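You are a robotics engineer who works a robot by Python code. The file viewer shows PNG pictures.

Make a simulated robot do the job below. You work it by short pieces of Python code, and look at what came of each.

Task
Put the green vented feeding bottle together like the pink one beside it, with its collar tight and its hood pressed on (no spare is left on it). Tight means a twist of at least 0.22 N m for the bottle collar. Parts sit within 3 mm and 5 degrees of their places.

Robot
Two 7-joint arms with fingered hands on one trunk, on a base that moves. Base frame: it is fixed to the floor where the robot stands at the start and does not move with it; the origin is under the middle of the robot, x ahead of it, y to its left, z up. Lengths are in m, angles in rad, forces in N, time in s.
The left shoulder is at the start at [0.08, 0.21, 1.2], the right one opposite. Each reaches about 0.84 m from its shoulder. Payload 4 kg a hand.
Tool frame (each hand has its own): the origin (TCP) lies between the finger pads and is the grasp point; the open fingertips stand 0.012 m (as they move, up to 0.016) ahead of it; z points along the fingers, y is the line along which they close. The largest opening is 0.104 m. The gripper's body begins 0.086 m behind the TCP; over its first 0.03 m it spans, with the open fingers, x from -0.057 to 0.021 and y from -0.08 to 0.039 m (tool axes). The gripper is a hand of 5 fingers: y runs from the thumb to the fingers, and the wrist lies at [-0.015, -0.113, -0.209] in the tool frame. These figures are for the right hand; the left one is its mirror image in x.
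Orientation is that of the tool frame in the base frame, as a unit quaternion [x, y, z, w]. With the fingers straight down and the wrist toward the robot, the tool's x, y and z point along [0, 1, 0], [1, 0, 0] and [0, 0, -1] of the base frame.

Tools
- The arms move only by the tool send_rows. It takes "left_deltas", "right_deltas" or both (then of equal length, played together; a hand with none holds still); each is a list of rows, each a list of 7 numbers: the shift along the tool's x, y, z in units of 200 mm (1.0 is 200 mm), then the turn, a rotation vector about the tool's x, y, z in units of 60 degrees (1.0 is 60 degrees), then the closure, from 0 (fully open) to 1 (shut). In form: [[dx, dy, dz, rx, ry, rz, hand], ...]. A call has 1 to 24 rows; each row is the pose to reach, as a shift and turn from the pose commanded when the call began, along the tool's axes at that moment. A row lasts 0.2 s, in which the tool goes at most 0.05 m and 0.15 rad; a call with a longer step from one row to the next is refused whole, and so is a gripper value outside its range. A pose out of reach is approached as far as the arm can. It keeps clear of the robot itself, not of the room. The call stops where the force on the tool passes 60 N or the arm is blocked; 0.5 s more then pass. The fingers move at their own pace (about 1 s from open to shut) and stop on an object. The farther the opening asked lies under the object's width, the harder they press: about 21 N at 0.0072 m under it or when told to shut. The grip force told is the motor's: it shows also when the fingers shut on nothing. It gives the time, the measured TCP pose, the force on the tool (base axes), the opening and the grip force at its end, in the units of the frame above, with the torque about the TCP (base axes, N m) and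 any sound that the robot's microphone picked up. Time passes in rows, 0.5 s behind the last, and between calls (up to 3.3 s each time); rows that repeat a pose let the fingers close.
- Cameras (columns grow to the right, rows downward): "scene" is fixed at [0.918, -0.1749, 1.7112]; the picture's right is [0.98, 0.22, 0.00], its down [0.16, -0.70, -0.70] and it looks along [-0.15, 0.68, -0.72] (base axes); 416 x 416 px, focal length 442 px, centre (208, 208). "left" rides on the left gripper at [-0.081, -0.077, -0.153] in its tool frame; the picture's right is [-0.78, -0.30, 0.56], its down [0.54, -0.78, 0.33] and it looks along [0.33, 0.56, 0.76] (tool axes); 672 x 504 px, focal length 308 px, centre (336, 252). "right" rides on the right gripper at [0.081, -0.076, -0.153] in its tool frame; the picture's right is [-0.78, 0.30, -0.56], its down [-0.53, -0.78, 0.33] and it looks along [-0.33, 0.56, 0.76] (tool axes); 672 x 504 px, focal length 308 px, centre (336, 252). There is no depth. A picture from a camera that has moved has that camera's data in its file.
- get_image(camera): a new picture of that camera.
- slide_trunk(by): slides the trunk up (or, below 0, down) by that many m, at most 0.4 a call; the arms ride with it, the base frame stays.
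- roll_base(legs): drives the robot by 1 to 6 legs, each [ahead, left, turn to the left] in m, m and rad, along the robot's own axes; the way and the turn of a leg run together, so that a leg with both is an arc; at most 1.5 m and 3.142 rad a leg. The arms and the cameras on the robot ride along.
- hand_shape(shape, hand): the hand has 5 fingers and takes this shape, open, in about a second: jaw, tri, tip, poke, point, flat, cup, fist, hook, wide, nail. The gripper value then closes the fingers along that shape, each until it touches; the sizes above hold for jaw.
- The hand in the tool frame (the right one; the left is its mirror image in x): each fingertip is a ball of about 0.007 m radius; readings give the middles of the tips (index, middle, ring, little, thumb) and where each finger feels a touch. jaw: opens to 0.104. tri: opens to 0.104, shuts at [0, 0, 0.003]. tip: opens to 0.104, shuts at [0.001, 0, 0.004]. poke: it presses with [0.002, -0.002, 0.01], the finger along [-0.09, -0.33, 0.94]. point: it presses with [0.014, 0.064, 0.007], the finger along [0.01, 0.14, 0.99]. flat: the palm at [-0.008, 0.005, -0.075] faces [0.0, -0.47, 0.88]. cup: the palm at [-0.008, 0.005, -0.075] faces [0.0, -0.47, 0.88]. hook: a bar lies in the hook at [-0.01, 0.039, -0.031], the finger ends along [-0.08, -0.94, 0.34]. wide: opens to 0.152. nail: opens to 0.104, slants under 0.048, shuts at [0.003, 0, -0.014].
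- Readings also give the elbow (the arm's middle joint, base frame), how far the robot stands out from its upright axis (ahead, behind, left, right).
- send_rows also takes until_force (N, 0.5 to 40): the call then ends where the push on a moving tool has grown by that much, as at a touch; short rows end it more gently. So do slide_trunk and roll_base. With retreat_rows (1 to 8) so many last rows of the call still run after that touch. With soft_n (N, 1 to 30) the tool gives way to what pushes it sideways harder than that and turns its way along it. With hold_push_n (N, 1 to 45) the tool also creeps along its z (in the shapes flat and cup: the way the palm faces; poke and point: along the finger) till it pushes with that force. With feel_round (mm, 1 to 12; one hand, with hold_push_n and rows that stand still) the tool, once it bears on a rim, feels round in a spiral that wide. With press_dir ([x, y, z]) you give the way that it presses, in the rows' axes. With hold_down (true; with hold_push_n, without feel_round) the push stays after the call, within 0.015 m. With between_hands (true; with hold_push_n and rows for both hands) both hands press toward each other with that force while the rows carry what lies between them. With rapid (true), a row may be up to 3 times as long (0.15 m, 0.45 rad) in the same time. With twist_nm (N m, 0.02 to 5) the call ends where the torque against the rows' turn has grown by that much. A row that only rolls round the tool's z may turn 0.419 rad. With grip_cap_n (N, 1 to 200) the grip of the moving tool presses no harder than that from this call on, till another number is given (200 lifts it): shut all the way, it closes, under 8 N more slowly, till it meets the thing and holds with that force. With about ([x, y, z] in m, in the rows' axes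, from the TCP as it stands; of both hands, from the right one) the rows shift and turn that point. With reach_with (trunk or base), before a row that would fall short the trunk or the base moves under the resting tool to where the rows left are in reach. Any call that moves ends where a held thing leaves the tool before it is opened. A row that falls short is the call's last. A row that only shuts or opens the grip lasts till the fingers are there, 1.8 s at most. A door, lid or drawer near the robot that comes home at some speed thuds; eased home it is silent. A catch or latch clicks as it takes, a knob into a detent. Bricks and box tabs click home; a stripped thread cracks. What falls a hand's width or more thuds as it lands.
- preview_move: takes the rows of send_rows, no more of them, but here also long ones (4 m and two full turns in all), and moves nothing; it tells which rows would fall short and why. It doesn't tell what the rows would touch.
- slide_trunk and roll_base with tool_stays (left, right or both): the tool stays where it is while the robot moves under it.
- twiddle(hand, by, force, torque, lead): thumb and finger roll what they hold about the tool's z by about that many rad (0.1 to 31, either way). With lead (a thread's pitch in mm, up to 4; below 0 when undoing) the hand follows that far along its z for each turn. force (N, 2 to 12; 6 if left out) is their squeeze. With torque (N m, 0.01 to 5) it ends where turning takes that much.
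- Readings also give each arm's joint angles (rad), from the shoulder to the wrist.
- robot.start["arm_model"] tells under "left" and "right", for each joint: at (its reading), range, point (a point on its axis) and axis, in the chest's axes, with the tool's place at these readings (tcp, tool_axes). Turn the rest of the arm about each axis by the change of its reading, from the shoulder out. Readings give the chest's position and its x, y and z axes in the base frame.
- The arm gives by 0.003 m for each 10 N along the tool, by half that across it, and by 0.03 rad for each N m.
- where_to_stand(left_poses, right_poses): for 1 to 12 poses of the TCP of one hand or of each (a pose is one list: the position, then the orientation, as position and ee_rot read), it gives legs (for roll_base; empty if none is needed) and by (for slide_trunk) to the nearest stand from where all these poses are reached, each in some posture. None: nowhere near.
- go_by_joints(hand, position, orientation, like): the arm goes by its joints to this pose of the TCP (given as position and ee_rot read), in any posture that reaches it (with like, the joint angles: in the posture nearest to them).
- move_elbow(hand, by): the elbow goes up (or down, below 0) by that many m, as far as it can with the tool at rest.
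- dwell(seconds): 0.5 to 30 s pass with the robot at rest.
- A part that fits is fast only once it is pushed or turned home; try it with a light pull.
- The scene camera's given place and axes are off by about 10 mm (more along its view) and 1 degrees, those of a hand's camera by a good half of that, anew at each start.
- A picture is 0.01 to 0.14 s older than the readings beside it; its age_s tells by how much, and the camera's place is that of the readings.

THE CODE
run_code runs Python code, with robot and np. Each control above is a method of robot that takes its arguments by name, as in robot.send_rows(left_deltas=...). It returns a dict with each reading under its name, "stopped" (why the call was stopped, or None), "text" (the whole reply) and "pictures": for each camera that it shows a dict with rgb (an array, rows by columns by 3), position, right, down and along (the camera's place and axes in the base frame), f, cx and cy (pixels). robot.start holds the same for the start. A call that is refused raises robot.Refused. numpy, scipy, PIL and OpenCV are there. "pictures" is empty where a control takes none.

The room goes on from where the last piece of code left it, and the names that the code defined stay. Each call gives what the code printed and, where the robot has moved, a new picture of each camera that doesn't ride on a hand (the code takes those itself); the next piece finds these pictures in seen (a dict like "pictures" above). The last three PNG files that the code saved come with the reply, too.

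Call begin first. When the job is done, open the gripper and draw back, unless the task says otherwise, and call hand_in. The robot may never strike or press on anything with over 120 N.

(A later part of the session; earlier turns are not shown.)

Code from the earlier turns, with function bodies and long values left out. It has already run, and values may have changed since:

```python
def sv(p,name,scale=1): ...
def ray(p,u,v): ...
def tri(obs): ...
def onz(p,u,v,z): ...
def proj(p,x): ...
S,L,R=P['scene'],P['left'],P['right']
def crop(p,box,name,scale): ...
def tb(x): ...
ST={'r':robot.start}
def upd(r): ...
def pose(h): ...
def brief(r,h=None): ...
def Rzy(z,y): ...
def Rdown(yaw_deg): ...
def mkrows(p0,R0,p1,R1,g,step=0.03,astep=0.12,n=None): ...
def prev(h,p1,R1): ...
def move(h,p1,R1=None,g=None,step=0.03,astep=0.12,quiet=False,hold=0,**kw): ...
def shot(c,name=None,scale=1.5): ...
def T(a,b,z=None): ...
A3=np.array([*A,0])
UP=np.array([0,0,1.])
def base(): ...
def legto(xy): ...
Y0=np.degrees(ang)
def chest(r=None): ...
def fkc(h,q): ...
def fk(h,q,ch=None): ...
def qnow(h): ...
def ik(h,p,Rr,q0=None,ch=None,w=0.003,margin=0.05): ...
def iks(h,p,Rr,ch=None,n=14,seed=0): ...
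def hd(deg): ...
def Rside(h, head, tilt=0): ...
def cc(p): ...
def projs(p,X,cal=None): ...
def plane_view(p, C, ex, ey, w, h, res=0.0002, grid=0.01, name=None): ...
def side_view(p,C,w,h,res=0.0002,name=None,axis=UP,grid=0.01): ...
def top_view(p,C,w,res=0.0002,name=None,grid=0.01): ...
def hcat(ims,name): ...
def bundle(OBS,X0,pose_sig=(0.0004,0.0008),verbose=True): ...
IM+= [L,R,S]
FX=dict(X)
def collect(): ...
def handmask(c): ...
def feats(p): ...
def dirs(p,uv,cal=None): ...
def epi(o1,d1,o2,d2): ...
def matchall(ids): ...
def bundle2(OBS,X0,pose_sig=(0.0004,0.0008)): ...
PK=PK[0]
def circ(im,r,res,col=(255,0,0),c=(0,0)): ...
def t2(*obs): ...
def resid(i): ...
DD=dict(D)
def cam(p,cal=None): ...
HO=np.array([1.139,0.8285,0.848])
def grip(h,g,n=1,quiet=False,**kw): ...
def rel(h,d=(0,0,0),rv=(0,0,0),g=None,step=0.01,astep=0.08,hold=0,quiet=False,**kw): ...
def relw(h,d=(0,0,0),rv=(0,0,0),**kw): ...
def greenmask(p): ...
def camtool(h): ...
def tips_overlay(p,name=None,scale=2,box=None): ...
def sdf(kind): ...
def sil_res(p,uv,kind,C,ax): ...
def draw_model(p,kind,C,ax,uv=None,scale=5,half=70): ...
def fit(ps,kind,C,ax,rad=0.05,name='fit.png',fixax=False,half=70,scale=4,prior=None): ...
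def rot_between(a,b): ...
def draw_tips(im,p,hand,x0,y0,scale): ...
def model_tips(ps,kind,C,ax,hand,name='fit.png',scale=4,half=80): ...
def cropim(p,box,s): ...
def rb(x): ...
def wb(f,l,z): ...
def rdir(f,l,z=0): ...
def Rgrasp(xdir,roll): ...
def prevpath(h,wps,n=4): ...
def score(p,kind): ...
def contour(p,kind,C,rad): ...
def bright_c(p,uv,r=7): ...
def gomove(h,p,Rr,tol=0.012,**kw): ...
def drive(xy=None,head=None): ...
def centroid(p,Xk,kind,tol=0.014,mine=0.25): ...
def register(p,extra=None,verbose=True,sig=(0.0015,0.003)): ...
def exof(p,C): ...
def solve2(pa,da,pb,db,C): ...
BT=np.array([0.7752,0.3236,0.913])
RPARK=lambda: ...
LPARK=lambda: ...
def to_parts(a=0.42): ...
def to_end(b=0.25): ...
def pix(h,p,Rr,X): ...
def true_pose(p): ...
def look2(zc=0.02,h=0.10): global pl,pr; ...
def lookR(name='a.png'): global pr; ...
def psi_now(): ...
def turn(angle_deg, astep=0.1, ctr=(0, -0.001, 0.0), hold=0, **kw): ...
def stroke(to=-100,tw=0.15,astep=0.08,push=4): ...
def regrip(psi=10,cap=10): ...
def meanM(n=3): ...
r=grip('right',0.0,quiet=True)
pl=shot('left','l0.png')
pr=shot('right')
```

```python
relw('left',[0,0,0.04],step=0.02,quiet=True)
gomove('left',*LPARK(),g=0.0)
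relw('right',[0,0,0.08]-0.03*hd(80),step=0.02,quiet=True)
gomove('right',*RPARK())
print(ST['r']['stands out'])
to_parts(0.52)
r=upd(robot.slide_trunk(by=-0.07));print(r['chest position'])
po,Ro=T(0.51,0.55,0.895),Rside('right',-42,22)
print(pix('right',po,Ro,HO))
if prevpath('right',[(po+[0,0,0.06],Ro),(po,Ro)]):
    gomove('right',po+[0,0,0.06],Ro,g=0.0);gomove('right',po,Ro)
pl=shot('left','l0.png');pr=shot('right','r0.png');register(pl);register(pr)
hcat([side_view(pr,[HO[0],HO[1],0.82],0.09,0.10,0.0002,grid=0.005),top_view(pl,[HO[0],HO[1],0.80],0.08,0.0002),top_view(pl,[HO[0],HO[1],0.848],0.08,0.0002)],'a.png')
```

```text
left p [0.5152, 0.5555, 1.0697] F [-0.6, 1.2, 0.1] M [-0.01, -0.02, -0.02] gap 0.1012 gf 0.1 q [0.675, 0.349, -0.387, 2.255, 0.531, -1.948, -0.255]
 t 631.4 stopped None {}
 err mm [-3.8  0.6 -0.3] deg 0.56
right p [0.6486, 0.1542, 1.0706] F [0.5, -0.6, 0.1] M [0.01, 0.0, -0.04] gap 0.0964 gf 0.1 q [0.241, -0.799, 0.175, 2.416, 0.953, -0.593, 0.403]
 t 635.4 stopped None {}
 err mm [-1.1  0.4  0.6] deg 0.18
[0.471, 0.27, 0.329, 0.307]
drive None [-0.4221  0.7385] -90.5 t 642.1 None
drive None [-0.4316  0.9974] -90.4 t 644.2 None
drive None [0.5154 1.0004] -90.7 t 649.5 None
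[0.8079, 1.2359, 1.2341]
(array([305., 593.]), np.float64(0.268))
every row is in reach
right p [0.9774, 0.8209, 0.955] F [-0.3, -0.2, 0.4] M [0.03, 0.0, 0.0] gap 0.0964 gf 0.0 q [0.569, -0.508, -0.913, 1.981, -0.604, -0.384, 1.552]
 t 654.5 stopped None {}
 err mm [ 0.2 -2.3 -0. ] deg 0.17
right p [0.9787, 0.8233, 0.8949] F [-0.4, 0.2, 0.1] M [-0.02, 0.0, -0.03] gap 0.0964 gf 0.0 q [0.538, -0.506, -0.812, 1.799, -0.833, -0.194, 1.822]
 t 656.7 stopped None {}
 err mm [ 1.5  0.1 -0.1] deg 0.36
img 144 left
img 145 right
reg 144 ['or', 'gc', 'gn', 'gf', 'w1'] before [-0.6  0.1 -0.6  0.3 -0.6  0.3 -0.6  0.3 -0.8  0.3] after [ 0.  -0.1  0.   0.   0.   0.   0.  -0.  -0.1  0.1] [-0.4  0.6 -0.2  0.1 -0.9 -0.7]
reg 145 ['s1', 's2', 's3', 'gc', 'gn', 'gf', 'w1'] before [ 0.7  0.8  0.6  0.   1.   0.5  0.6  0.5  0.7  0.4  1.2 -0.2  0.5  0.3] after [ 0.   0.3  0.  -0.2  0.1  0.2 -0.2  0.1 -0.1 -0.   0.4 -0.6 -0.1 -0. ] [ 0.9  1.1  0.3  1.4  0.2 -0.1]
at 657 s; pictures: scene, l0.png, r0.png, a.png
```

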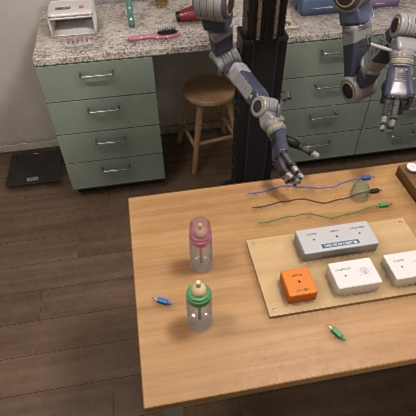

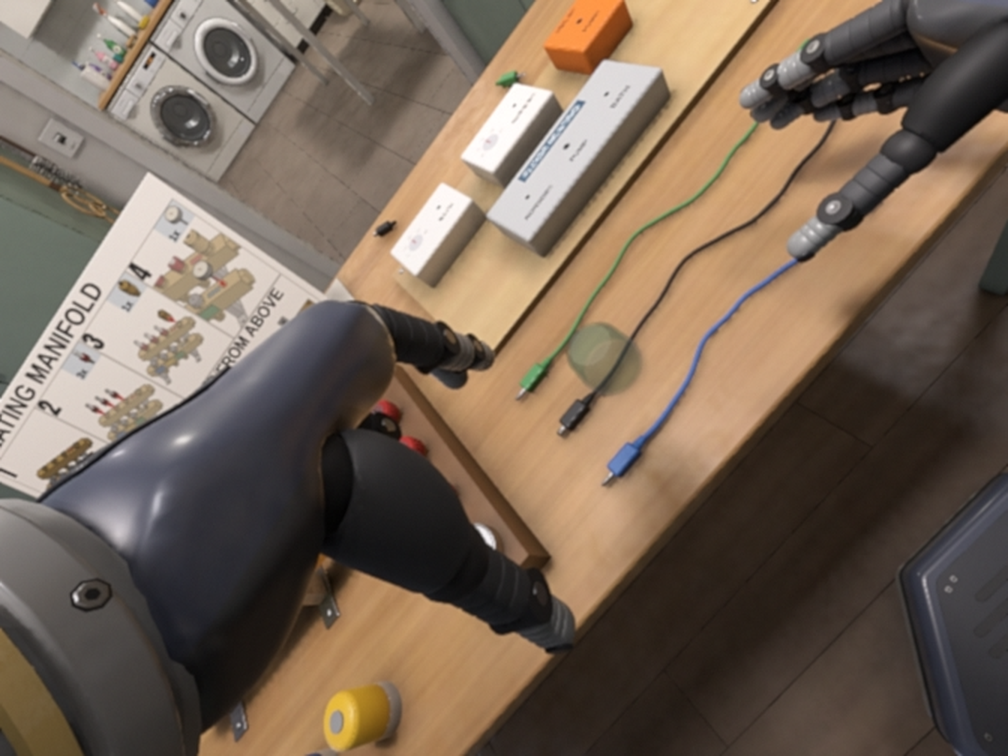

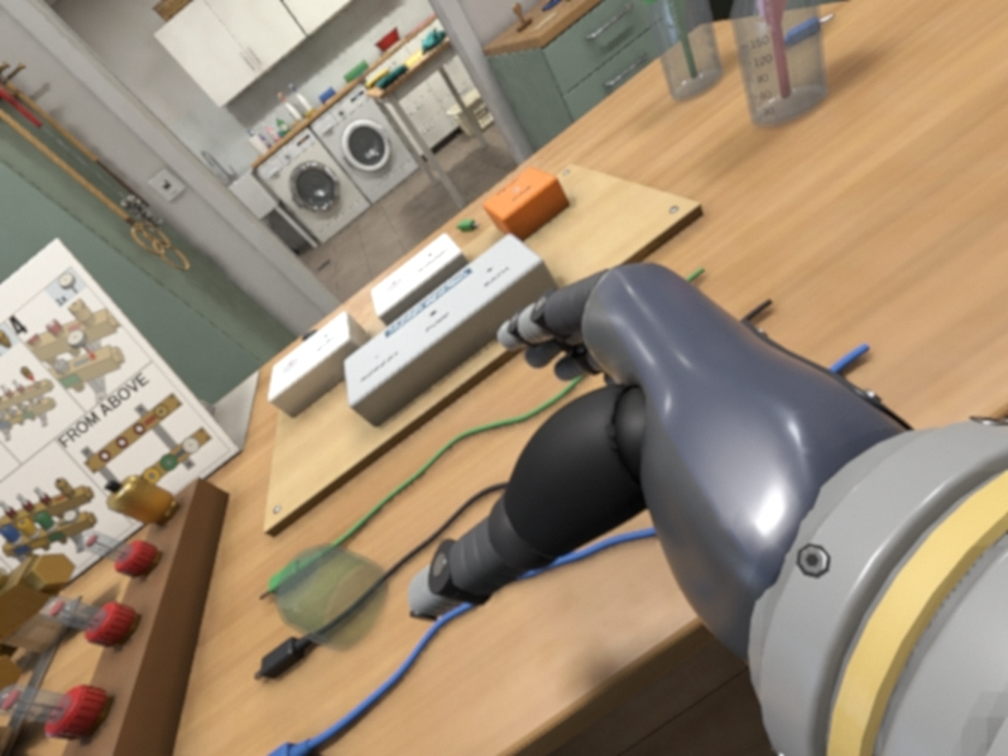

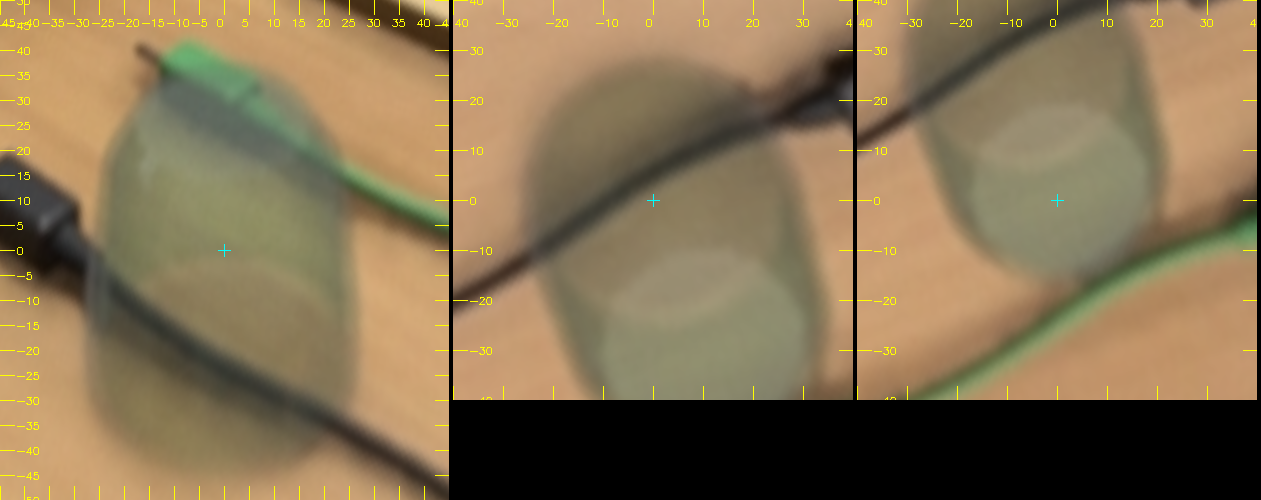

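```python
HO=np.array([1.1395,0.830,0.848])
gomove('left',[HO[0],HO[1],0.93],Rdown(Y0-90-10),g=0.25,step=0.02)
gomove('left',[HO[0],HO[1],0.875],Rdown(Y0-90-10),step=0.01)
upd(robot.dwell(seconds=1))
pl=shot('left','l0.png');pr=shot('right');register(pl);DD[pr['id']]=DD[145]
hcat([side_view(pr,[HO[0],HO[1],0.835],0.11,0.12,0.0002,grid=0.005),circ(top_view(pl,[HO[0],HO[1],0.80],0.07,0.0002),0.0265,0.0002),top_view(pl,HO,0.07,0.0002)],'a.png')
```

```text
left p [1.1384, 0.8288, 0.9312] F [0.0, 0.5, -0.4] M [0.0, 0.0, -0.01] gap 0.0778 gf 0.0 q [0.368, 0.394, -0.538, 1.859, 0.176, -1.545, 0.094]
 t 661.6 stopped None {}
 err mm [-1.1 -1.2  1.2] deg 0.35
left p [1.1404, 0.8299, 0.875] F [0.3, -0.2, 0.2] M [0.0, 0.0, 0.0] gap 0.0778 gf 0.0 q [0.389, 0.264, -0.548, 1.784, 0.119, -1.36, 0.038]
 t 663.8 stopped None {}
 err mm [ 0.9 -0.1  0. ] deg 0.23
img 146 left
img 147 right
reg 146 ['s3', 'gc', 'gn', 'gf', 'w1'] before [ 0.7 -0.9  0.3 -0.5  0.3 -0.4  0.5 -0.5  0.3  1.6] after [ 0.  -0.1 -0.  -0.   0.2 -0.1 -0.1  0.  -0.1  1.4] [ 0.3 -1.7  0.6 -2.6  1.1 -0.7]
at 666 s; pictures: scene, l0.png, a.png
```

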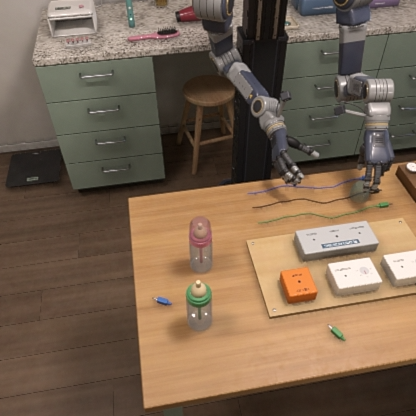

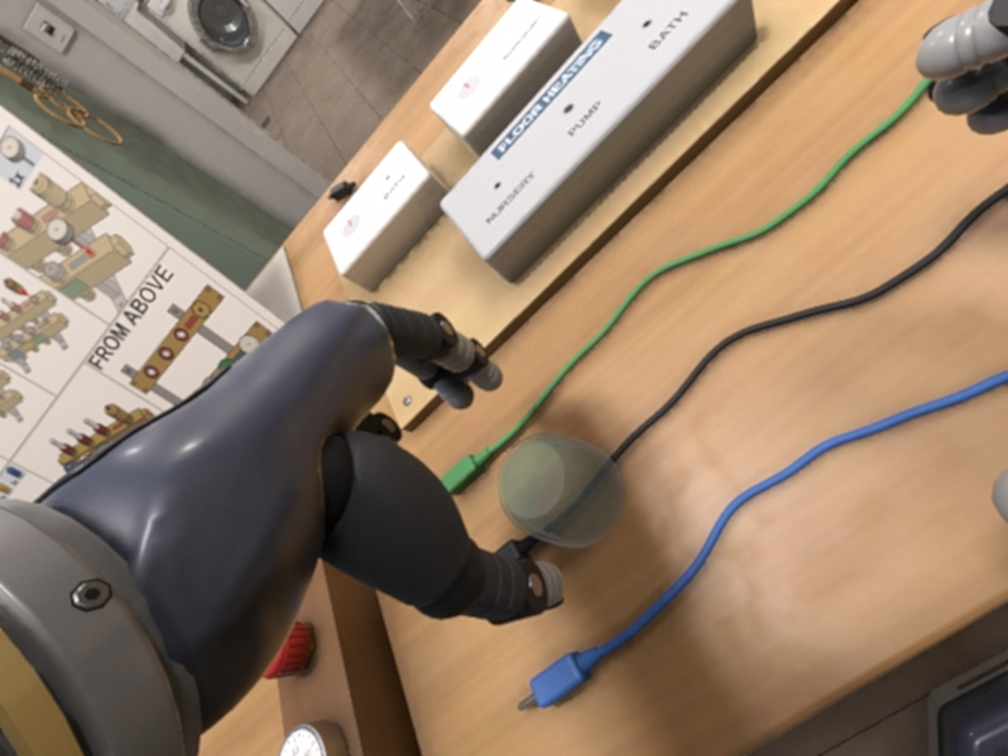

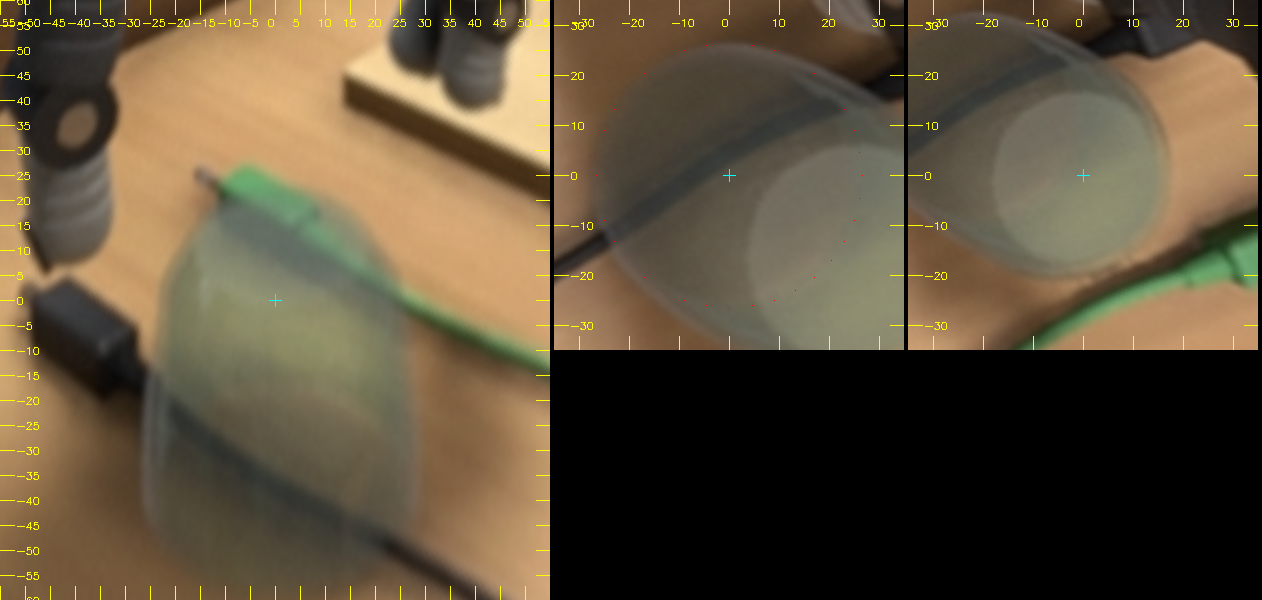

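```python
HO=np.array([1.1387,0.8293,0.848]);GH=np.array([HO[0],HO[1],0.8205])
FX_all=dict(FX)
for it in range(5):
    tp,tR=true_pose(pl);e=tR.inv().apply(GH-tp)-[0,-0.0005,0.0035];print('err',np.round(e*1000,1),tR.inv().apply(-UP))
    if np.linalg.norm(e)<0.0017: break
    rel('left',e*(1 if it==0 else 0.6),step=0.005,hold=2)
    pl=shot('left');register(pl,verbose=False)
if np.linalg.norm(e)<0.0025:
    r=grip('left',1.0,n=2,grip_cap_n=8)
pl=shot('left');pr=shot('right');register(pl);DD[pr['id']]=DD[145]
hcat([side_view(pr,[HO[0],HO[1],0.835],0.11,0.12,0.0002,grid=0.005),cropim(pl,(250,220,450,400),3)],'a.png')
```

```text
err [-1.1 -0.2 50.7] [-0.0035  0.0019  1.    ]
left p [1.1396, 0.8298, 0.8227] F [-0.3, -0.1, 0.2] M [0.0, 0.02, -0.02] gap 0.0778 gf 0.2 q [0.4, 0.18, -0.545, 1.681, 0.091, -1.189, -0.002]
 t 670.3 stopped None {}
img 148 left
err [-0.2  0.2 -0.8] [-0.0037 -0.0011  1.    ]
left p [1.1397, 0.8298, 0.823] F [-0.9, -0.2, 0.4] M [0.01, -0.02, -0.04] gap 0.0457 gf 7.7 q [0.4, 0.18, -0.545, 1.682, 0.091, -1.189, -0.002]
 t 672.8 stopped None {'left_touch': [[-0.0069, 0.0233, 0.0048], [0.0072, 0.024, 0.0041], None, None, [0.0008, -0.028, 0.0042]]}
  tips [[-0.0097, 0.0279, 0.005], [0.0094, 0.0287, 0.0023], [0.0253, -0.0072, -0.0627], [0.0356, -0.0064, -0.0684], [0.0004, -0.033, 0.0025]]
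img 149 left
img 150 right
reg 149 ['gf'] before [ 0.2 -1.8] after [ 0. -0.] [ 0.1 -0.9 -0.4  1.1  0.1  0.2]
at 673 s; pictures: scene, a.png
```

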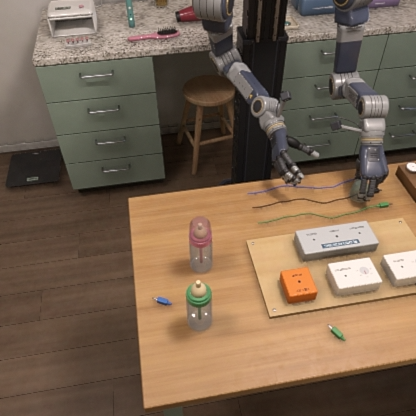

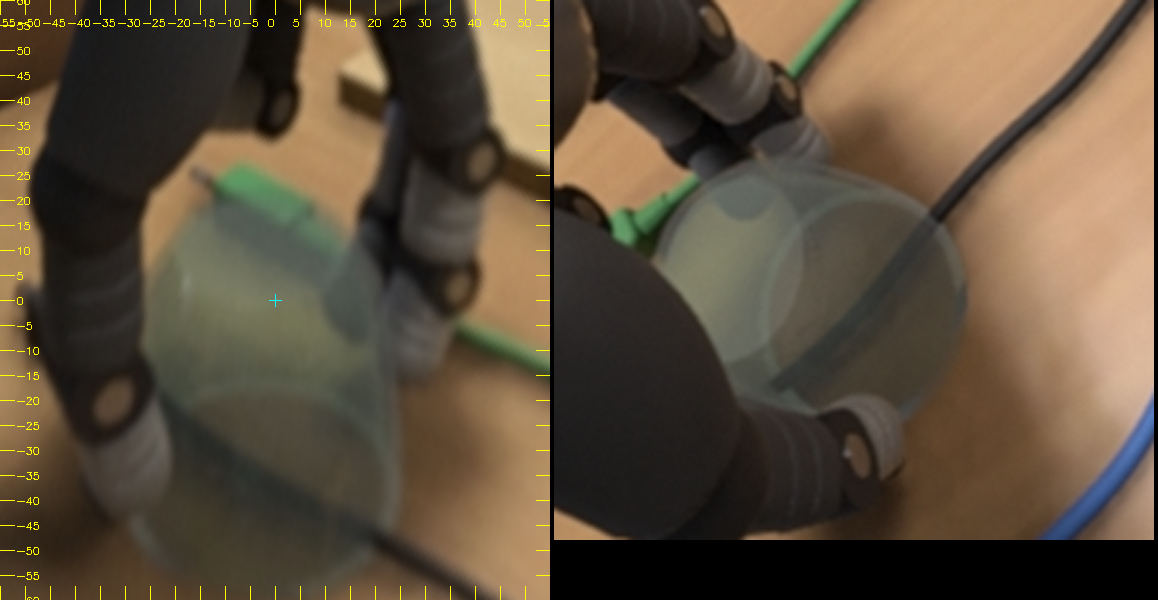

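```python
ims=[cropim(IM[149],(270,220,470,400),2)]
relw('left',[0,0,0.012],step=0.004)
ims.append(cropim(shot('left'),(270,220,470,400),2))
r=upd(robot.dwell(seconds=6));brief(r,'left')
ims.append(cropim(shot('left'),(270,220,470,400),2));hcat(ims,'a.png')
```

```text
left p [1.1405, 0.83, 0.8345] F [0.6, -0.7, 0.2] M [0.01, 0.0, -0.01] gap 0.0462 gf 8.2 q [0.396, 0.195, -0.541, 1.707, 0.096, -1.227, 0.003]
 t 676.0 stopped None {'left_touch': [[-0.0068, 0.0243, 0.0034], [0.0071, 0.0237, 0.0044], None, None, [0.0004, -0.028, 0.0034]]}
img 151 left
left p [1.1397, 0.8301, 0.8358] F [0.4, 0.1, -0.5] M [0.03, -0.02, 0.01] gap 0.0464 gf 7.9 q [0.394, 0.195, -0.541, 1.709, 0.096, -1.227, 0.005]
 t 682.1 stopped None {'left_touch': [[-0.0069, 0.0238, 0.004], [0.0086, 0.0239, 0.0043], None, None, [0.0004, -0.0289, 0.0037]]}
img 152 left
at 682 s; pictures: scene, a.png
```

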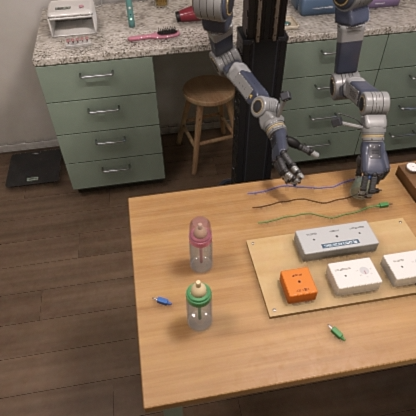

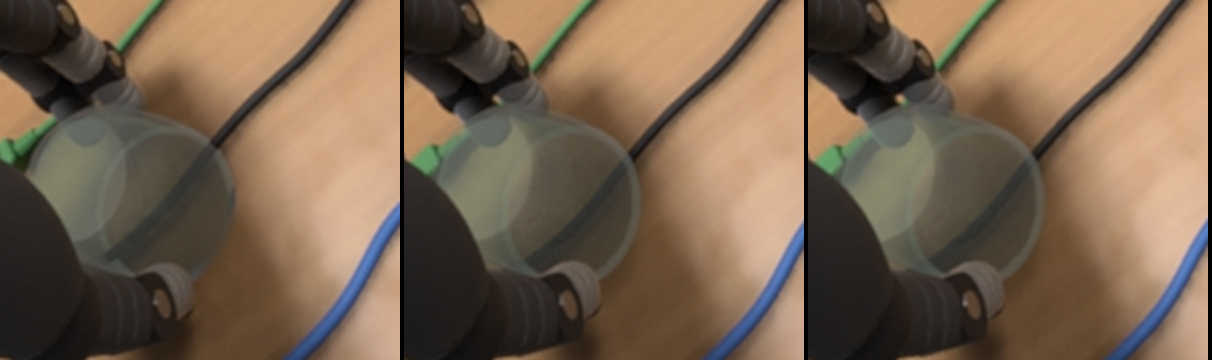

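```python
relw('left',[0,0,0.11],step=0.02,quiet=True)
relw('right',[0,0,0.05],step=0.02,quiet=True)
r=upd(robot.slide_trunk(by=0.07))
gomove('left',wb(0.40,0.22,1.08),pose('left')[1],step=0.02)
gomove('right',*RPARK())
to_end()
ims=[cropim(shot('left'),(270,220,470,400),2)]
pp,Rr=T(-0.03,-0.02,1.03),Rside('right',60,10)
if prevpath('right',[(pp,Rr)]): gomove('right',pp,Rr)
q,e=ik('right',pp,Rr,[0.307,-0.309,0.6,1.857,1.592,-1.274,-0.03])
r=upd(robot.go_by_joints(hand='right',position=list(pp),orientation=list(Rr.as_quat()),like=list(q)));brief(r,'right')
po,Ro=np.array([BT[0],BT[1],0.872])-0.09*hd(80)+0.015*hd(-10),Rside('right',80,6)
W=[(po+[0,0,0.1]-0.03*hd(80),Ro),(po,Ro)]
if prevpath('right',W):
    for p,Rr in W: gomove('right',p,Rr)
RL=Rdown(Y0-55)
W=[(T(0.06,0.25,1.07),RL),(np.array([BT[0],BT[1],1.0]),RL)]
if prevpath('left',W):
    for p,Rr in W: gomove('left',p,Rr,step=0.02)
pl=shot('left','l0.png');pr=shot('right','r0.png')
hcat([side_view(p,BT+[0,0,0.055],0.10,0.15,0.0002,grid=0.005) for p in (pl,pr)],'a.png')
```

```text
left p [1.1605, 0.9529, 1.0815] F [-0.6, -0.4, 0.4] M [-0.02, -0.02, 0.03] gap 0.0459 gf 7.9 q [0.572, 0.386, -0.41, 2.295, 0.358, -1.983, -0.047]
 t 690.4 stopped None {'left_touch': [[-0.0081, 0.023, 0.0038], [0.0077, 0.0243, 0.0045], None, None, [0.0004, -0.028, 0.0035]]}
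 err mm [-1.8  0.6  1.5] deg 0.11
right p [0.7574, 0.8316, 1.0717] F [-0.3, 0.2, -0.2] M [0.01, 0.0, -0.05] gap 0.0964 gf 0.0 q [-0.394, -0.962, 0.415, 2.428, 0.236, -0.293, 1.407]
 t 692.5 stopped None {'left_touch': [[-0.0068, 0.0234, 0.0043], [0.007, 0.0238, 0.0045], None, None, [-0.0004, -0.028, 0.0031]]}
 err mm [-0.4 -0.5  1.7] deg 0.46
drive None [-0.4388  1.0079] -92.1 t 697.5 None
drive None [-0.4314  0.7536] 1.7 t 703.3 None
drive None [-0.408   0.2552] 1.8 t 706.2 None
img 153 left
every row is in reach
right p [0.698, 0.0941, 1.0282] F [0.3, 0.7, 0.0] M [0.02, 0.01, -0.01] gap 0.0964 gf 0.0 q [-0.899, -1.134, 0.771, 1.857, 0.047, 0.508, 2.119]
 t 708.3 stopped None {'left_touch': [[-0.0076, 0.0233, 0.0047], [0.008, 0.0239, 0.0051], None, None, [0.0009, -0.0273, 0.0042]]}
 err mm [-1.   5.1 -1.8] deg 0.29
right p [0.6988, 0.0891, 1.0305] F [0.6, 0.1, 0.1] M [0.02, 0.01, 0.01] gap 0.0964 gf 0.0 q [0.325, -0.311, 0.653, 1.85, 1.611, -1.319, -0.042]
 t 711.8 stopped None {'left_touch': [[-0.0084, 0.0226, 0.0052], [0.0077, 0.0243, 0.0046], None, None, [0.0012, -0.0283, 0.004]]}
every row is in reach
right p [0.817, 0.2115, 0.9707] F [-0.2, 0.3, -0.4] M [-0.02, 0.02, 0.02] gap 0.0964 gf 0.0 q [0.206, 0.267, 0.534, 1.168, 1.377, -1.41, -0.222]
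 t 714.3 stopped None {'left_touch': [[-0.0071, 0.0237, 0.0053], [0.0062, 0.0241, 0.0038], None, None, [0.0004, -0.0277, 0.0042]]}
 err mm [ 0.8  1.7 -1.3] deg 0.16
right p [0.8083, 0.2373, 0.8729] F [-0.8, -1.4, 0.1] M [-0.02, 0.01, 0.01] gap 0.0964 gf 0.1 q [0.213, 0.321, 0.545, 0.761, 1.419, -1.346, -0.583]
 t 715.6 stopped None {'left_touch': [[-0.0063, 0.0226, 0.0049], [0.008, 0.0228, 0.0043], None, None, [0.0008, -0.0275, 0.0037]]}
 err mm [-1.3 -1.8  0.9] deg 0.21
every row is in reach
left p [0.677, 0.3714, 1.0675] F [-0.3, -0.5, -0.8] M [-0.01, 0.01, 0.04] gap 0.0441 gf 8.3 q [0.059, 0.714, -0.576, 1.738, 0.646, -1.67, -0.18]
 t 718.7 stopped None {'left_touch': [[-0.0072, 0.0234, 0.0048], [0.0074, 0.024, 0.0039], None, None, [0.0009, -0.0275, 0.0039]]}
 err mm [-0.9 -1.4 -2.5] deg 0.26
left p [0.7762, 0.3229, 1.0022] F [0.7, -0.3, -0.8] M [0.04, 0.02, 0.01] gap 0.0441 gf 8.0 q [-0.134, 0.829, -0.62, 1.246, 0.613, -1.297, -0.22]
 t 720.8 stopped None {'left_touch': [[-0.0077, 0.0224, 0.0046], [0.007, 0.024, 0.0046], None, None, [0.0011, -0.0286, 0.0043]]}
 err mm [ 1.  -0.7  2.2] deg 0.2
img 154 left
img 155 right
at 721 s; pictures: scene, l0.png, r0.png, a.png
```

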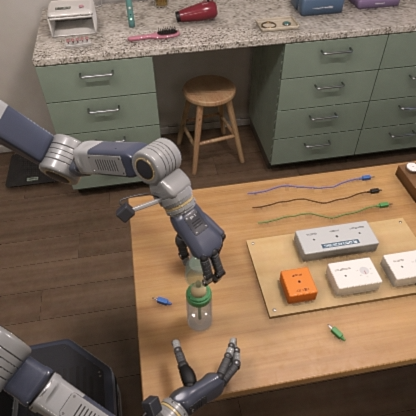

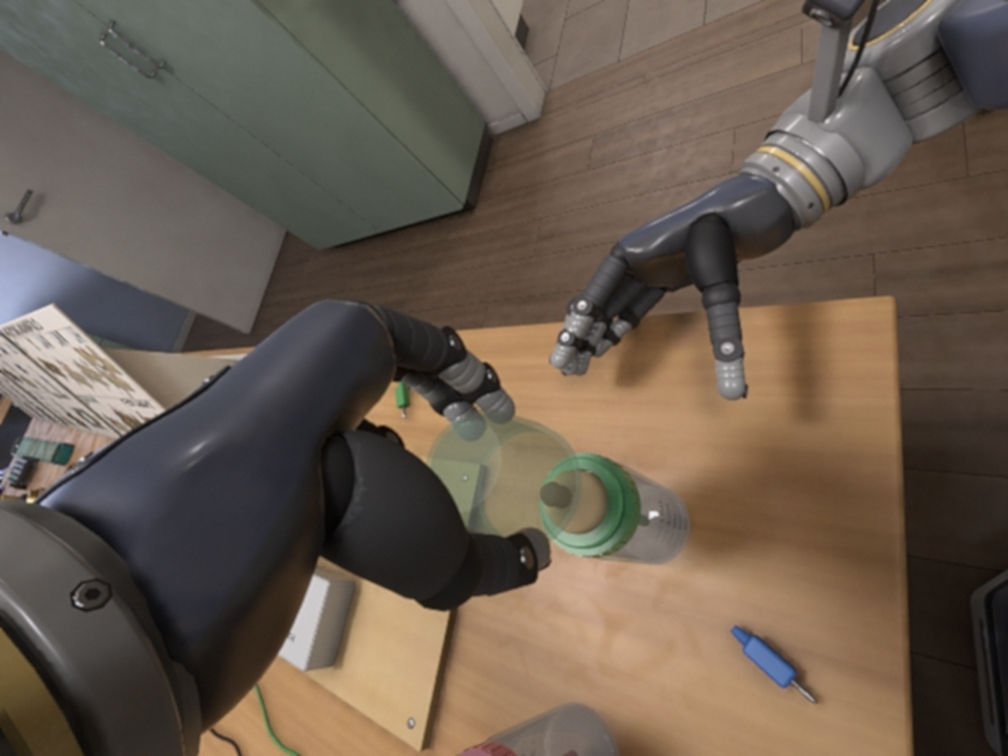

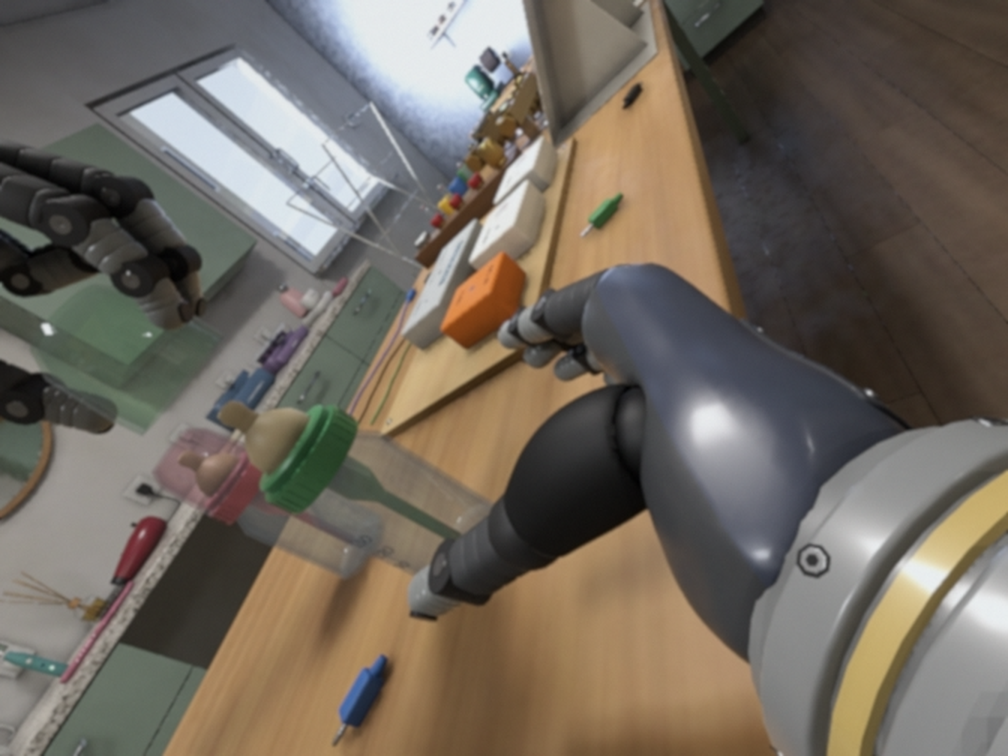

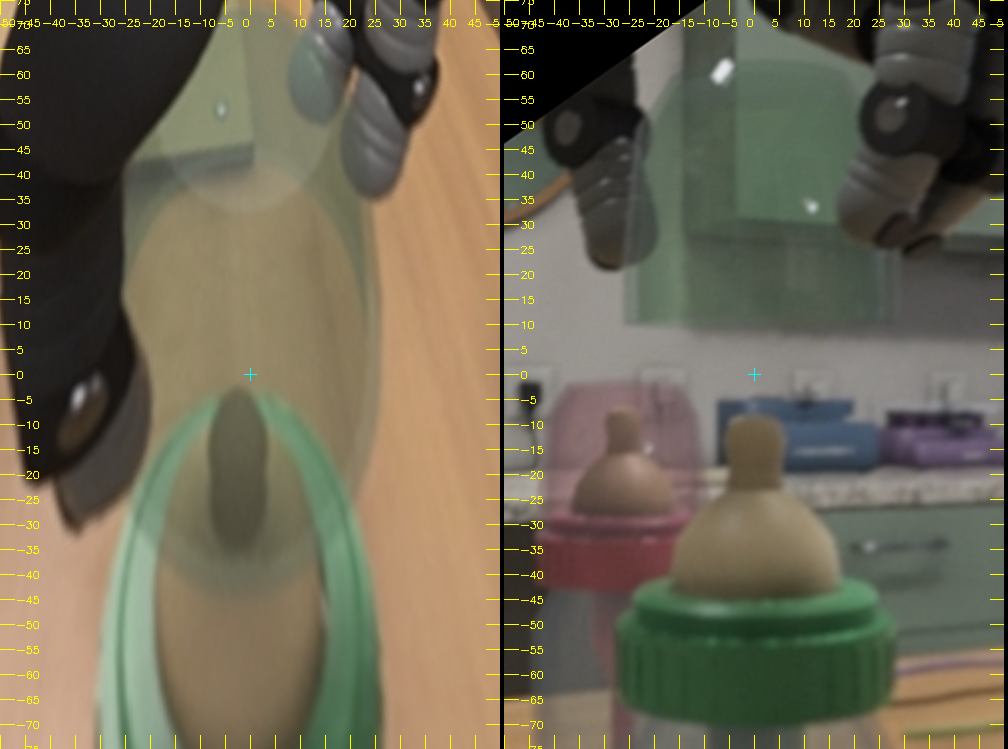

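```python
relw('left',solve2(pl,-1.2,pr,-0.9,BT)+[0,0,-0.047],step=0.005,hold=2)
def look2(zc=0.025,h=0.09):
    global pl,pr
    pl=shot('left');pr=shot('right')
    hcat([side_view(pl,BT+[0,0,zc-0.015],0.08,h+0.05,0.0002,grid=0.005),side_view(pr,BT+[0,0,zc],0.09,h,0.00013,grid=0.005)],'a.png')
look2()
```

```text
left p [0.7758, 0.3249, 0.9556] F [-0.2, 0.0, 0.3] M [-0.02, 0.0, 0.01] gap 0.0443 gf 8.2 q [-0.131, 0.757, -0.63, 1.189, 0.593, -1.189, -0.271]
 t 725.8 stopped None {'left_touch': [[-0.0078, 0.0226, 0.0043], [0.0085, 0.0243, 0.0048], None, None, [0.0004, -0.0278, 0.0037]]}
img 156 left
img 157 right
at 726 s; pictures: scene, a.png
```

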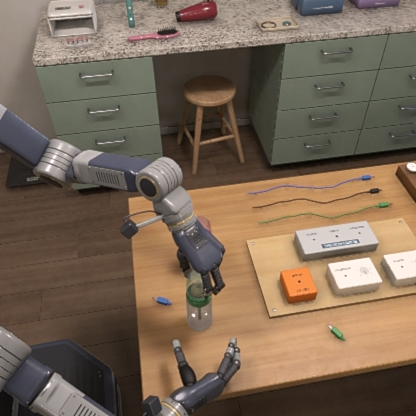

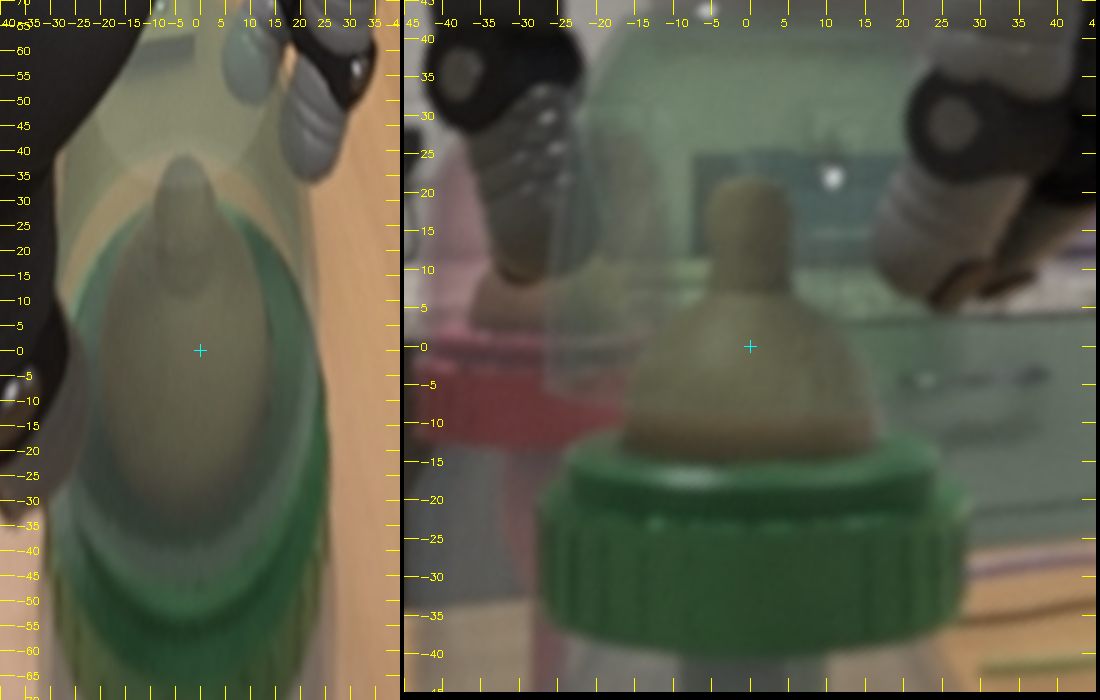

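```python
r=relw('left',[0,0,-0.016],step=0.001,until_force=4)
look2()
```

```text
left p [0.7763, 0.3254, 0.9434] F [0.1, -0.2, 0.4] M [0.03, 0.03, 0.0] gap 0.0446 gf 8.0 q [-0.133, 0.742, -0.63, 1.164, 0.592, -1.157, -0.286]
 t 731.9 stopped stopped in row 16 (left hand): the force on the tool changed by as much as was asked; the commanded pose now lies on the row's line, as far along as the tool got {'left_touch': [[-0.0071, 0.0222, 0.0036], [0.0072, 0.0241, 0.0036], None, None, [0.0018, -0.028, 0.0035]], 'heard': 'snap'}
img 158 left
img 159 right
at 732 s; pictures: scene, a.png
```

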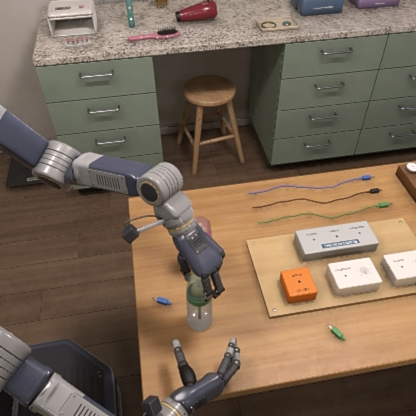

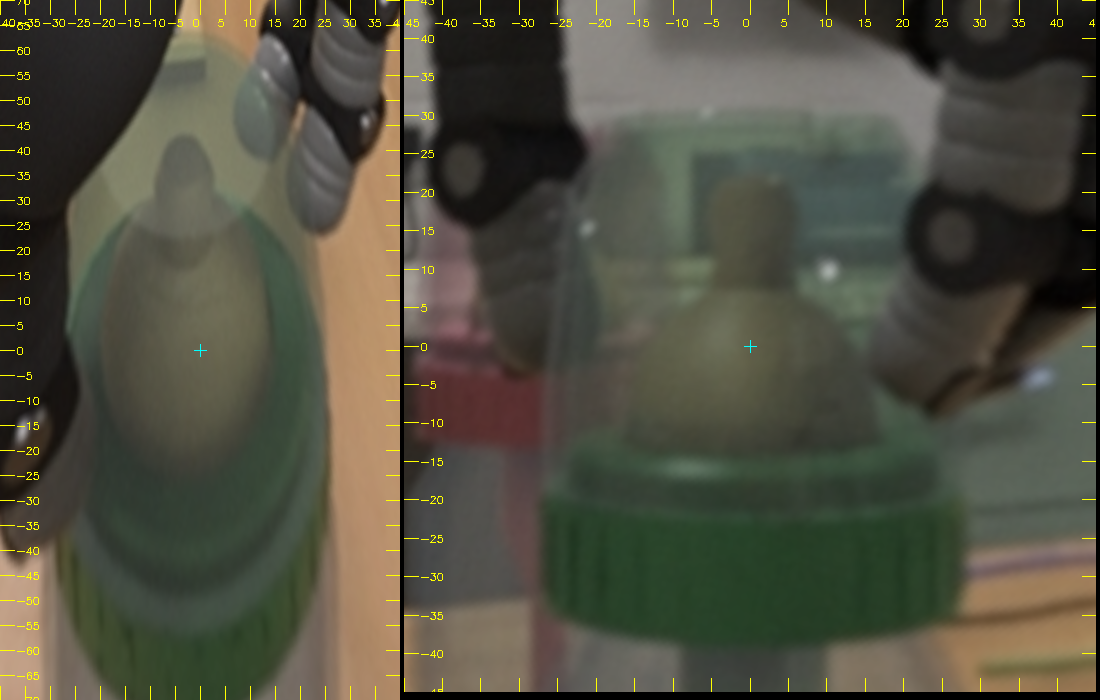

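```python
r=grip('left',1.0,n=2,grip_cap_n=13,quiet=True)
r=upd(robot.send_rows(left_deltas=[[0,0,0,0,0,0,1.0]]*10,hold_push_n=12));brief(r,'left')
def rv_(): return side_view(shot('right'),[BT[0],BT[1],0.895],0.08,0.18,0.00025,grid=0.01)
ims=[rv_()]
r=relw('left',[0,0,0.010],step=0.002,hold=2);ims.append(rv_())
r=relw('left',[0,0,-0.012],step=0.001,until_force=3);ims.append(rv_())
hcat(ims,'a.png')
```

```text
left p [0.7766, 0.3231, 0.9409] F [-1.6, 0.6, 11.2] M [0.11, 0.08, -0.02] gap 0.0437 gf 13.2 q [-0.136, 0.74, -0.63, 1.159, 0.59, -1.145, -0.288]
 t 737.0 stopped None {'left_touch': [[-0.0079, 0.0225, 0.0045], [0.0084, 0.0231, 0.0044], None, None, [0.0015, -0.0278, 0.0042]]}
img 160 right
left p [0.7753, 0.3264, 0.9434] F [-0.6, 0.1, -1.8] M [0.01, 0.0, 0.01] gap 0.0433 gf 12.7 q [-0.131, 0.74, -0.628, 1.171, 0.59, -1.162, -0.286]
 t 739.3 stopped None {'left_touch': [[-0.0081, 0.0228, 0.0048], [0.0081, 0.0242, 0.0047], None, None, [0.0, -0.028, 0.0045]]}
img 161 right
left p [0.7752, 0.3262, 0.9429] F [1.2, -0.3, 0.6] M [-0.01, -0.02, -0.01] gap 0.0436 gf 12.8 q [-0.133, 0.738, -0.628, 1.171, 0.59, -1.161, -0.288]
 t 741.0 stopped stopped in row 5 (left hand): the force on the tool changed by as much as was asked; the commanded pose now lies on the row's line, as far along as the tool got {'left_touch': [[-0.0071, 0.0238, 0.0042], [0.0078, 0.024, 0.0035], None, None, [0.0, -0.0279, 0.0047]]}
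img 162 right
at 741 s; pictures: scene, a.png
```

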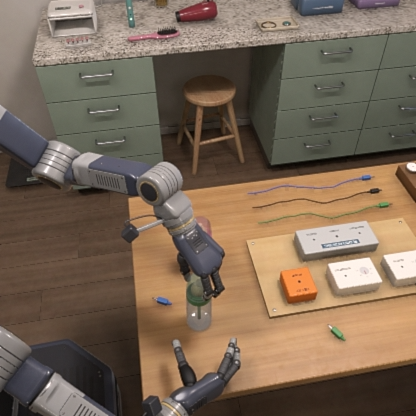

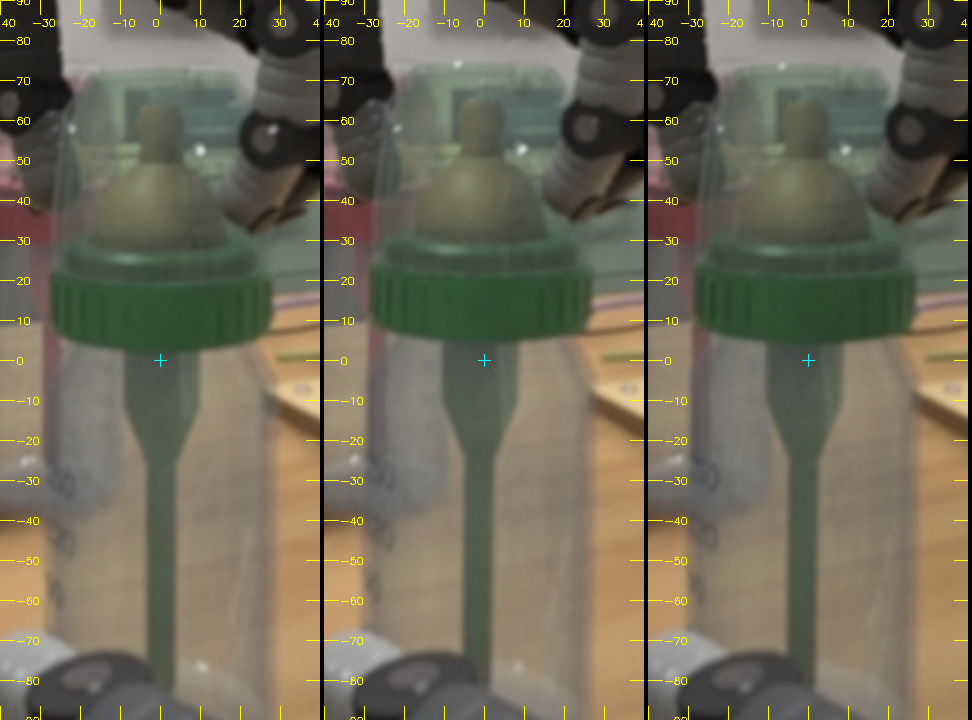

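```python
r=relw('left',[0,0,0.007],step=0.002,hold=3);ims=[rv_()]
r=relw('left',[0,0,-0.012],step=0.001,until_force=4);ims.append(rv_())
r=relw('left',[0,0,-0.001],step=0.001,hold=1)
grip('left',0.56,quiet=True);grip('left',0.45,quiet=True);r=grip('left',0.25)
relw('left',[0,0,0.07],step=0.01);ims.append(rv_())
hcat(ims,'a.png')
```

```text
left p [0.7769, 0.3261, 0.9506] F [-0.4, -0.7, -1.1] M [0.02, 0.0, 0.0] gap 0.0435 gf 13.0 q [-0.133, 0.749, -0.625, 1.18, 0.59, -1.176, -0.281]
 t 744.6 stopped None {'left_touch': [[-0.0071, 0.0232, 0.0042], [0.0075, 0.0244, 0.0042], None, None, [0.0006, -0.0278, 0.0034]]}
img 163 right
left p [0.7764, 0.3265, 0.9423] F [-0.9, -0.4, 1.3] M [-0.01, -0.01, -0.03] gap 0.0435 gf 13.1 q [-0.134, 0.74, -0.625, 1.168, 0.59, -1.161, -0.29]
 t 747.6 stopped stopped in row 12 (left hand): the force on the tool changed by as much as was asked; the commanded pose now lies on the row's line, as far along as the tool got {'left_touch': [[-0.0071, 0.0232, 0.0035], [0.0077, 0.0231, 0.0042], None, None, [0.0015, -0.0281, 0.0039]]}
img 164 right
left p [0.7769, 0.3259, 0.9426] F [0.0, -1.3, 2.3] M [0.0, 0.0, 0.02] gap 0.0431 gf 12.9 q [-0.134, 0.737, -0.625, 1.171, 0.588, -1.159, -0.288]
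 t 748.1 stopped None {'left_touch': [[-0.0073, 0.0225, 0.0056], [0.0085, 0.0241, 0.0044], None, None, [0.0016, -0.0277, 0.0039]]}
left p [0.7758, 0.3253, 0.9412] F [-0.3, 0.6, 0.3] M [-0.04, -0.01, -0.01] gap 0.0794 gf 0.0 q [-0.134, 0.737, -0.625, 1.169, 0.586, -1.157, -0.29]
 t 750.4 stopped None {}
  tips [[-0.0091, 0.0461, 0.0038], [0.0084, 0.0467, 0.0045], [0.0248, -0.0072, -0.0556], [0.0366, -0.0075, -0.0621], [0.0007, -0.0466, 0.003]]
left p [0.7757, 0.3259, 1.0137] F [-0.8, -0.4, 0.2] M [0.0, -0.03, 0.01] gap 0.0795 gf 0.0 q [-0.136, 0.834, -0.595, 1.269, 0.607, -1.333, -0.222]
 t 752.2 stopped None {}
img 165 right
at 752 s; pictures: scene, a.png
```

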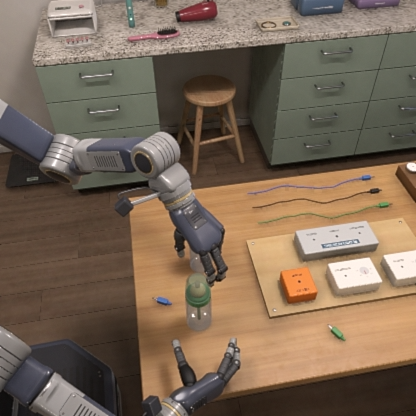

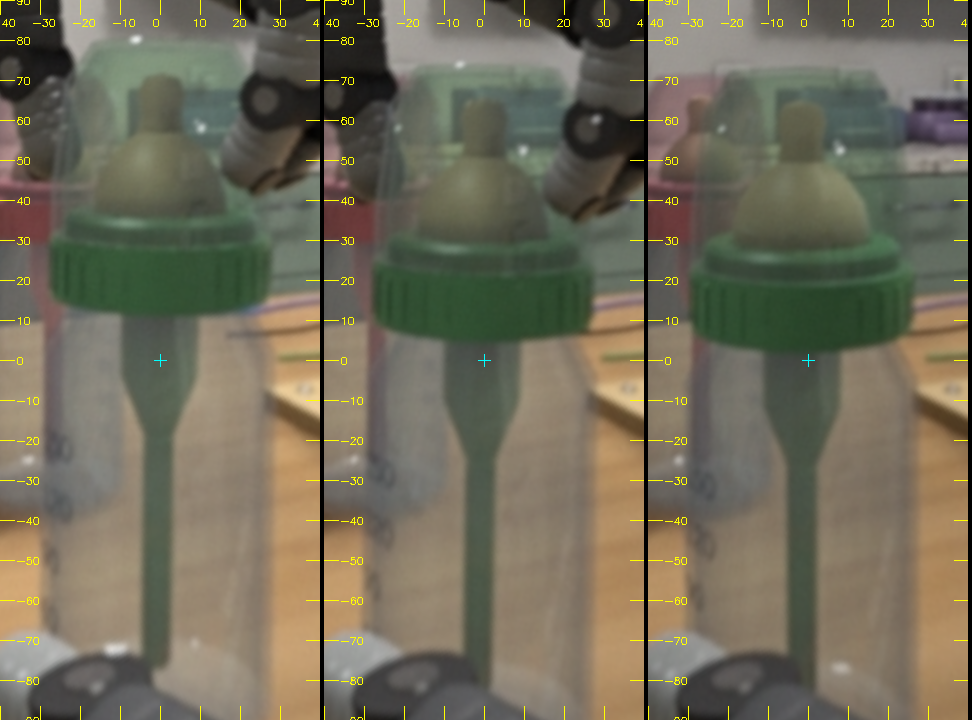

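```python
relw('left',[0,0,0.05],step=0.02,quiet=True)
gomove('left',*LPARK(),g=0.0)
relw('right',[0,0,0.05]-0.04*hd(80),step=0.02,quiet=True)
W=[(T(-0.03,0.06,0.93),Rside('right',50,10)),(T(-0.03,0.13,0.885),Rside('right',42,8))]
if prevpath('right',W):
    for p,Rr in W: gomove('right',p,Rr)
pr=shot('right','r0.png');register(pr)
B2=tri([(cc(pr),*projs(pr,BT)[0])]*1+[(cc(IM[165]),*projs(IM[165],BT)[0])])
hcat([side_view(pr,[x[0],x[1],0.89],0.075,0.19,0.0002) for x in (BT,PK)],'a.png')
gomove('right',*RPARK())
ps=shot('scene');hcat([cropim(S,(120,150,416,360),2),cropim(ps,(120,150,416,360),2)],'b.png')
brief(ST['r'])
```

```text
left p [0.5162, 0.5652, 1.0704] F [0.4, 0.0, 0.6] M [-0.01, 0.01, 0.01] gap 0.0972 gf 0.0 q [0.609, 0.36, -0.354, 2.244, 0.506, -1.958, -0.244]
 t 758.2 stopped None {}
 err mm [0.5 4.6 0.4] deg 0.44
every row is in reach
right p [0.6675, 0.1621, 0.9309] F [-0.4, -0.3, 0.1] M [0.02, -0.01, 0.05] gap 0.0964 gf 0.1 q [0.307, -0.599, 0.201, 1.698, 2.002, -0.75, -0.635]
 t 762.0 stopped None {}
 err mm [-0.7 -0.7  0.9] deg 0.18
right p [0.6415, 0.2271, 0.8842] F [-0.6, -0.1, -0.1] M [-0.02, -0.03, -0.05] gap 0.0964 gf 0.0 q [0.398, -0.634, -0.154, 1.503, 2.585, -0.627, -1.321]
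 t 763.9 stopped None {}
 err mm [ 0.3 -0.3 -0.8] deg 0.24
img 166 right
reg 166 ['s2'] before [0.3 0.8] after [0. 0.] [ 0.3  0.6  0.1 -1.3  0.6 -0.1]
right p [0.6564, 0.1604, 1.0701] F [0.5, 1.3, 0.6] M [0.02, -0.03, 0.0] gap 0.0964 gf 0.1 q [-0.71, -1.096, 0.503, 2.41, 2.597, 0.316, -0.771]
 t 767.1 stopped None {}
 err mm [ 1.1 -2.   0.1] deg 0.29
img 167 scene
left p [0.5159, 0.5634, 1.0705] F [-0.8, 0.2, -0.3] M [0.0, -0.01, 0.01] gap 0.0972 gf 0.0 q [0.607, 0.365, -0.354, 2.239, 0.506, -1.957, -0.244]
right p [0.6564, 0.1604, 1.0701] F [0.5, 1.3, 0.6] M [0.02, -0.03, 0.0] gap 0.0964 gf 0.1 q [-0.71, -1.096, 0.503, 2.41, 2.597, 0.316, -0.771]
 t 767.1 stopped None {}
at 767 s; pictures: scene, r0.png, a.png, b.png
```

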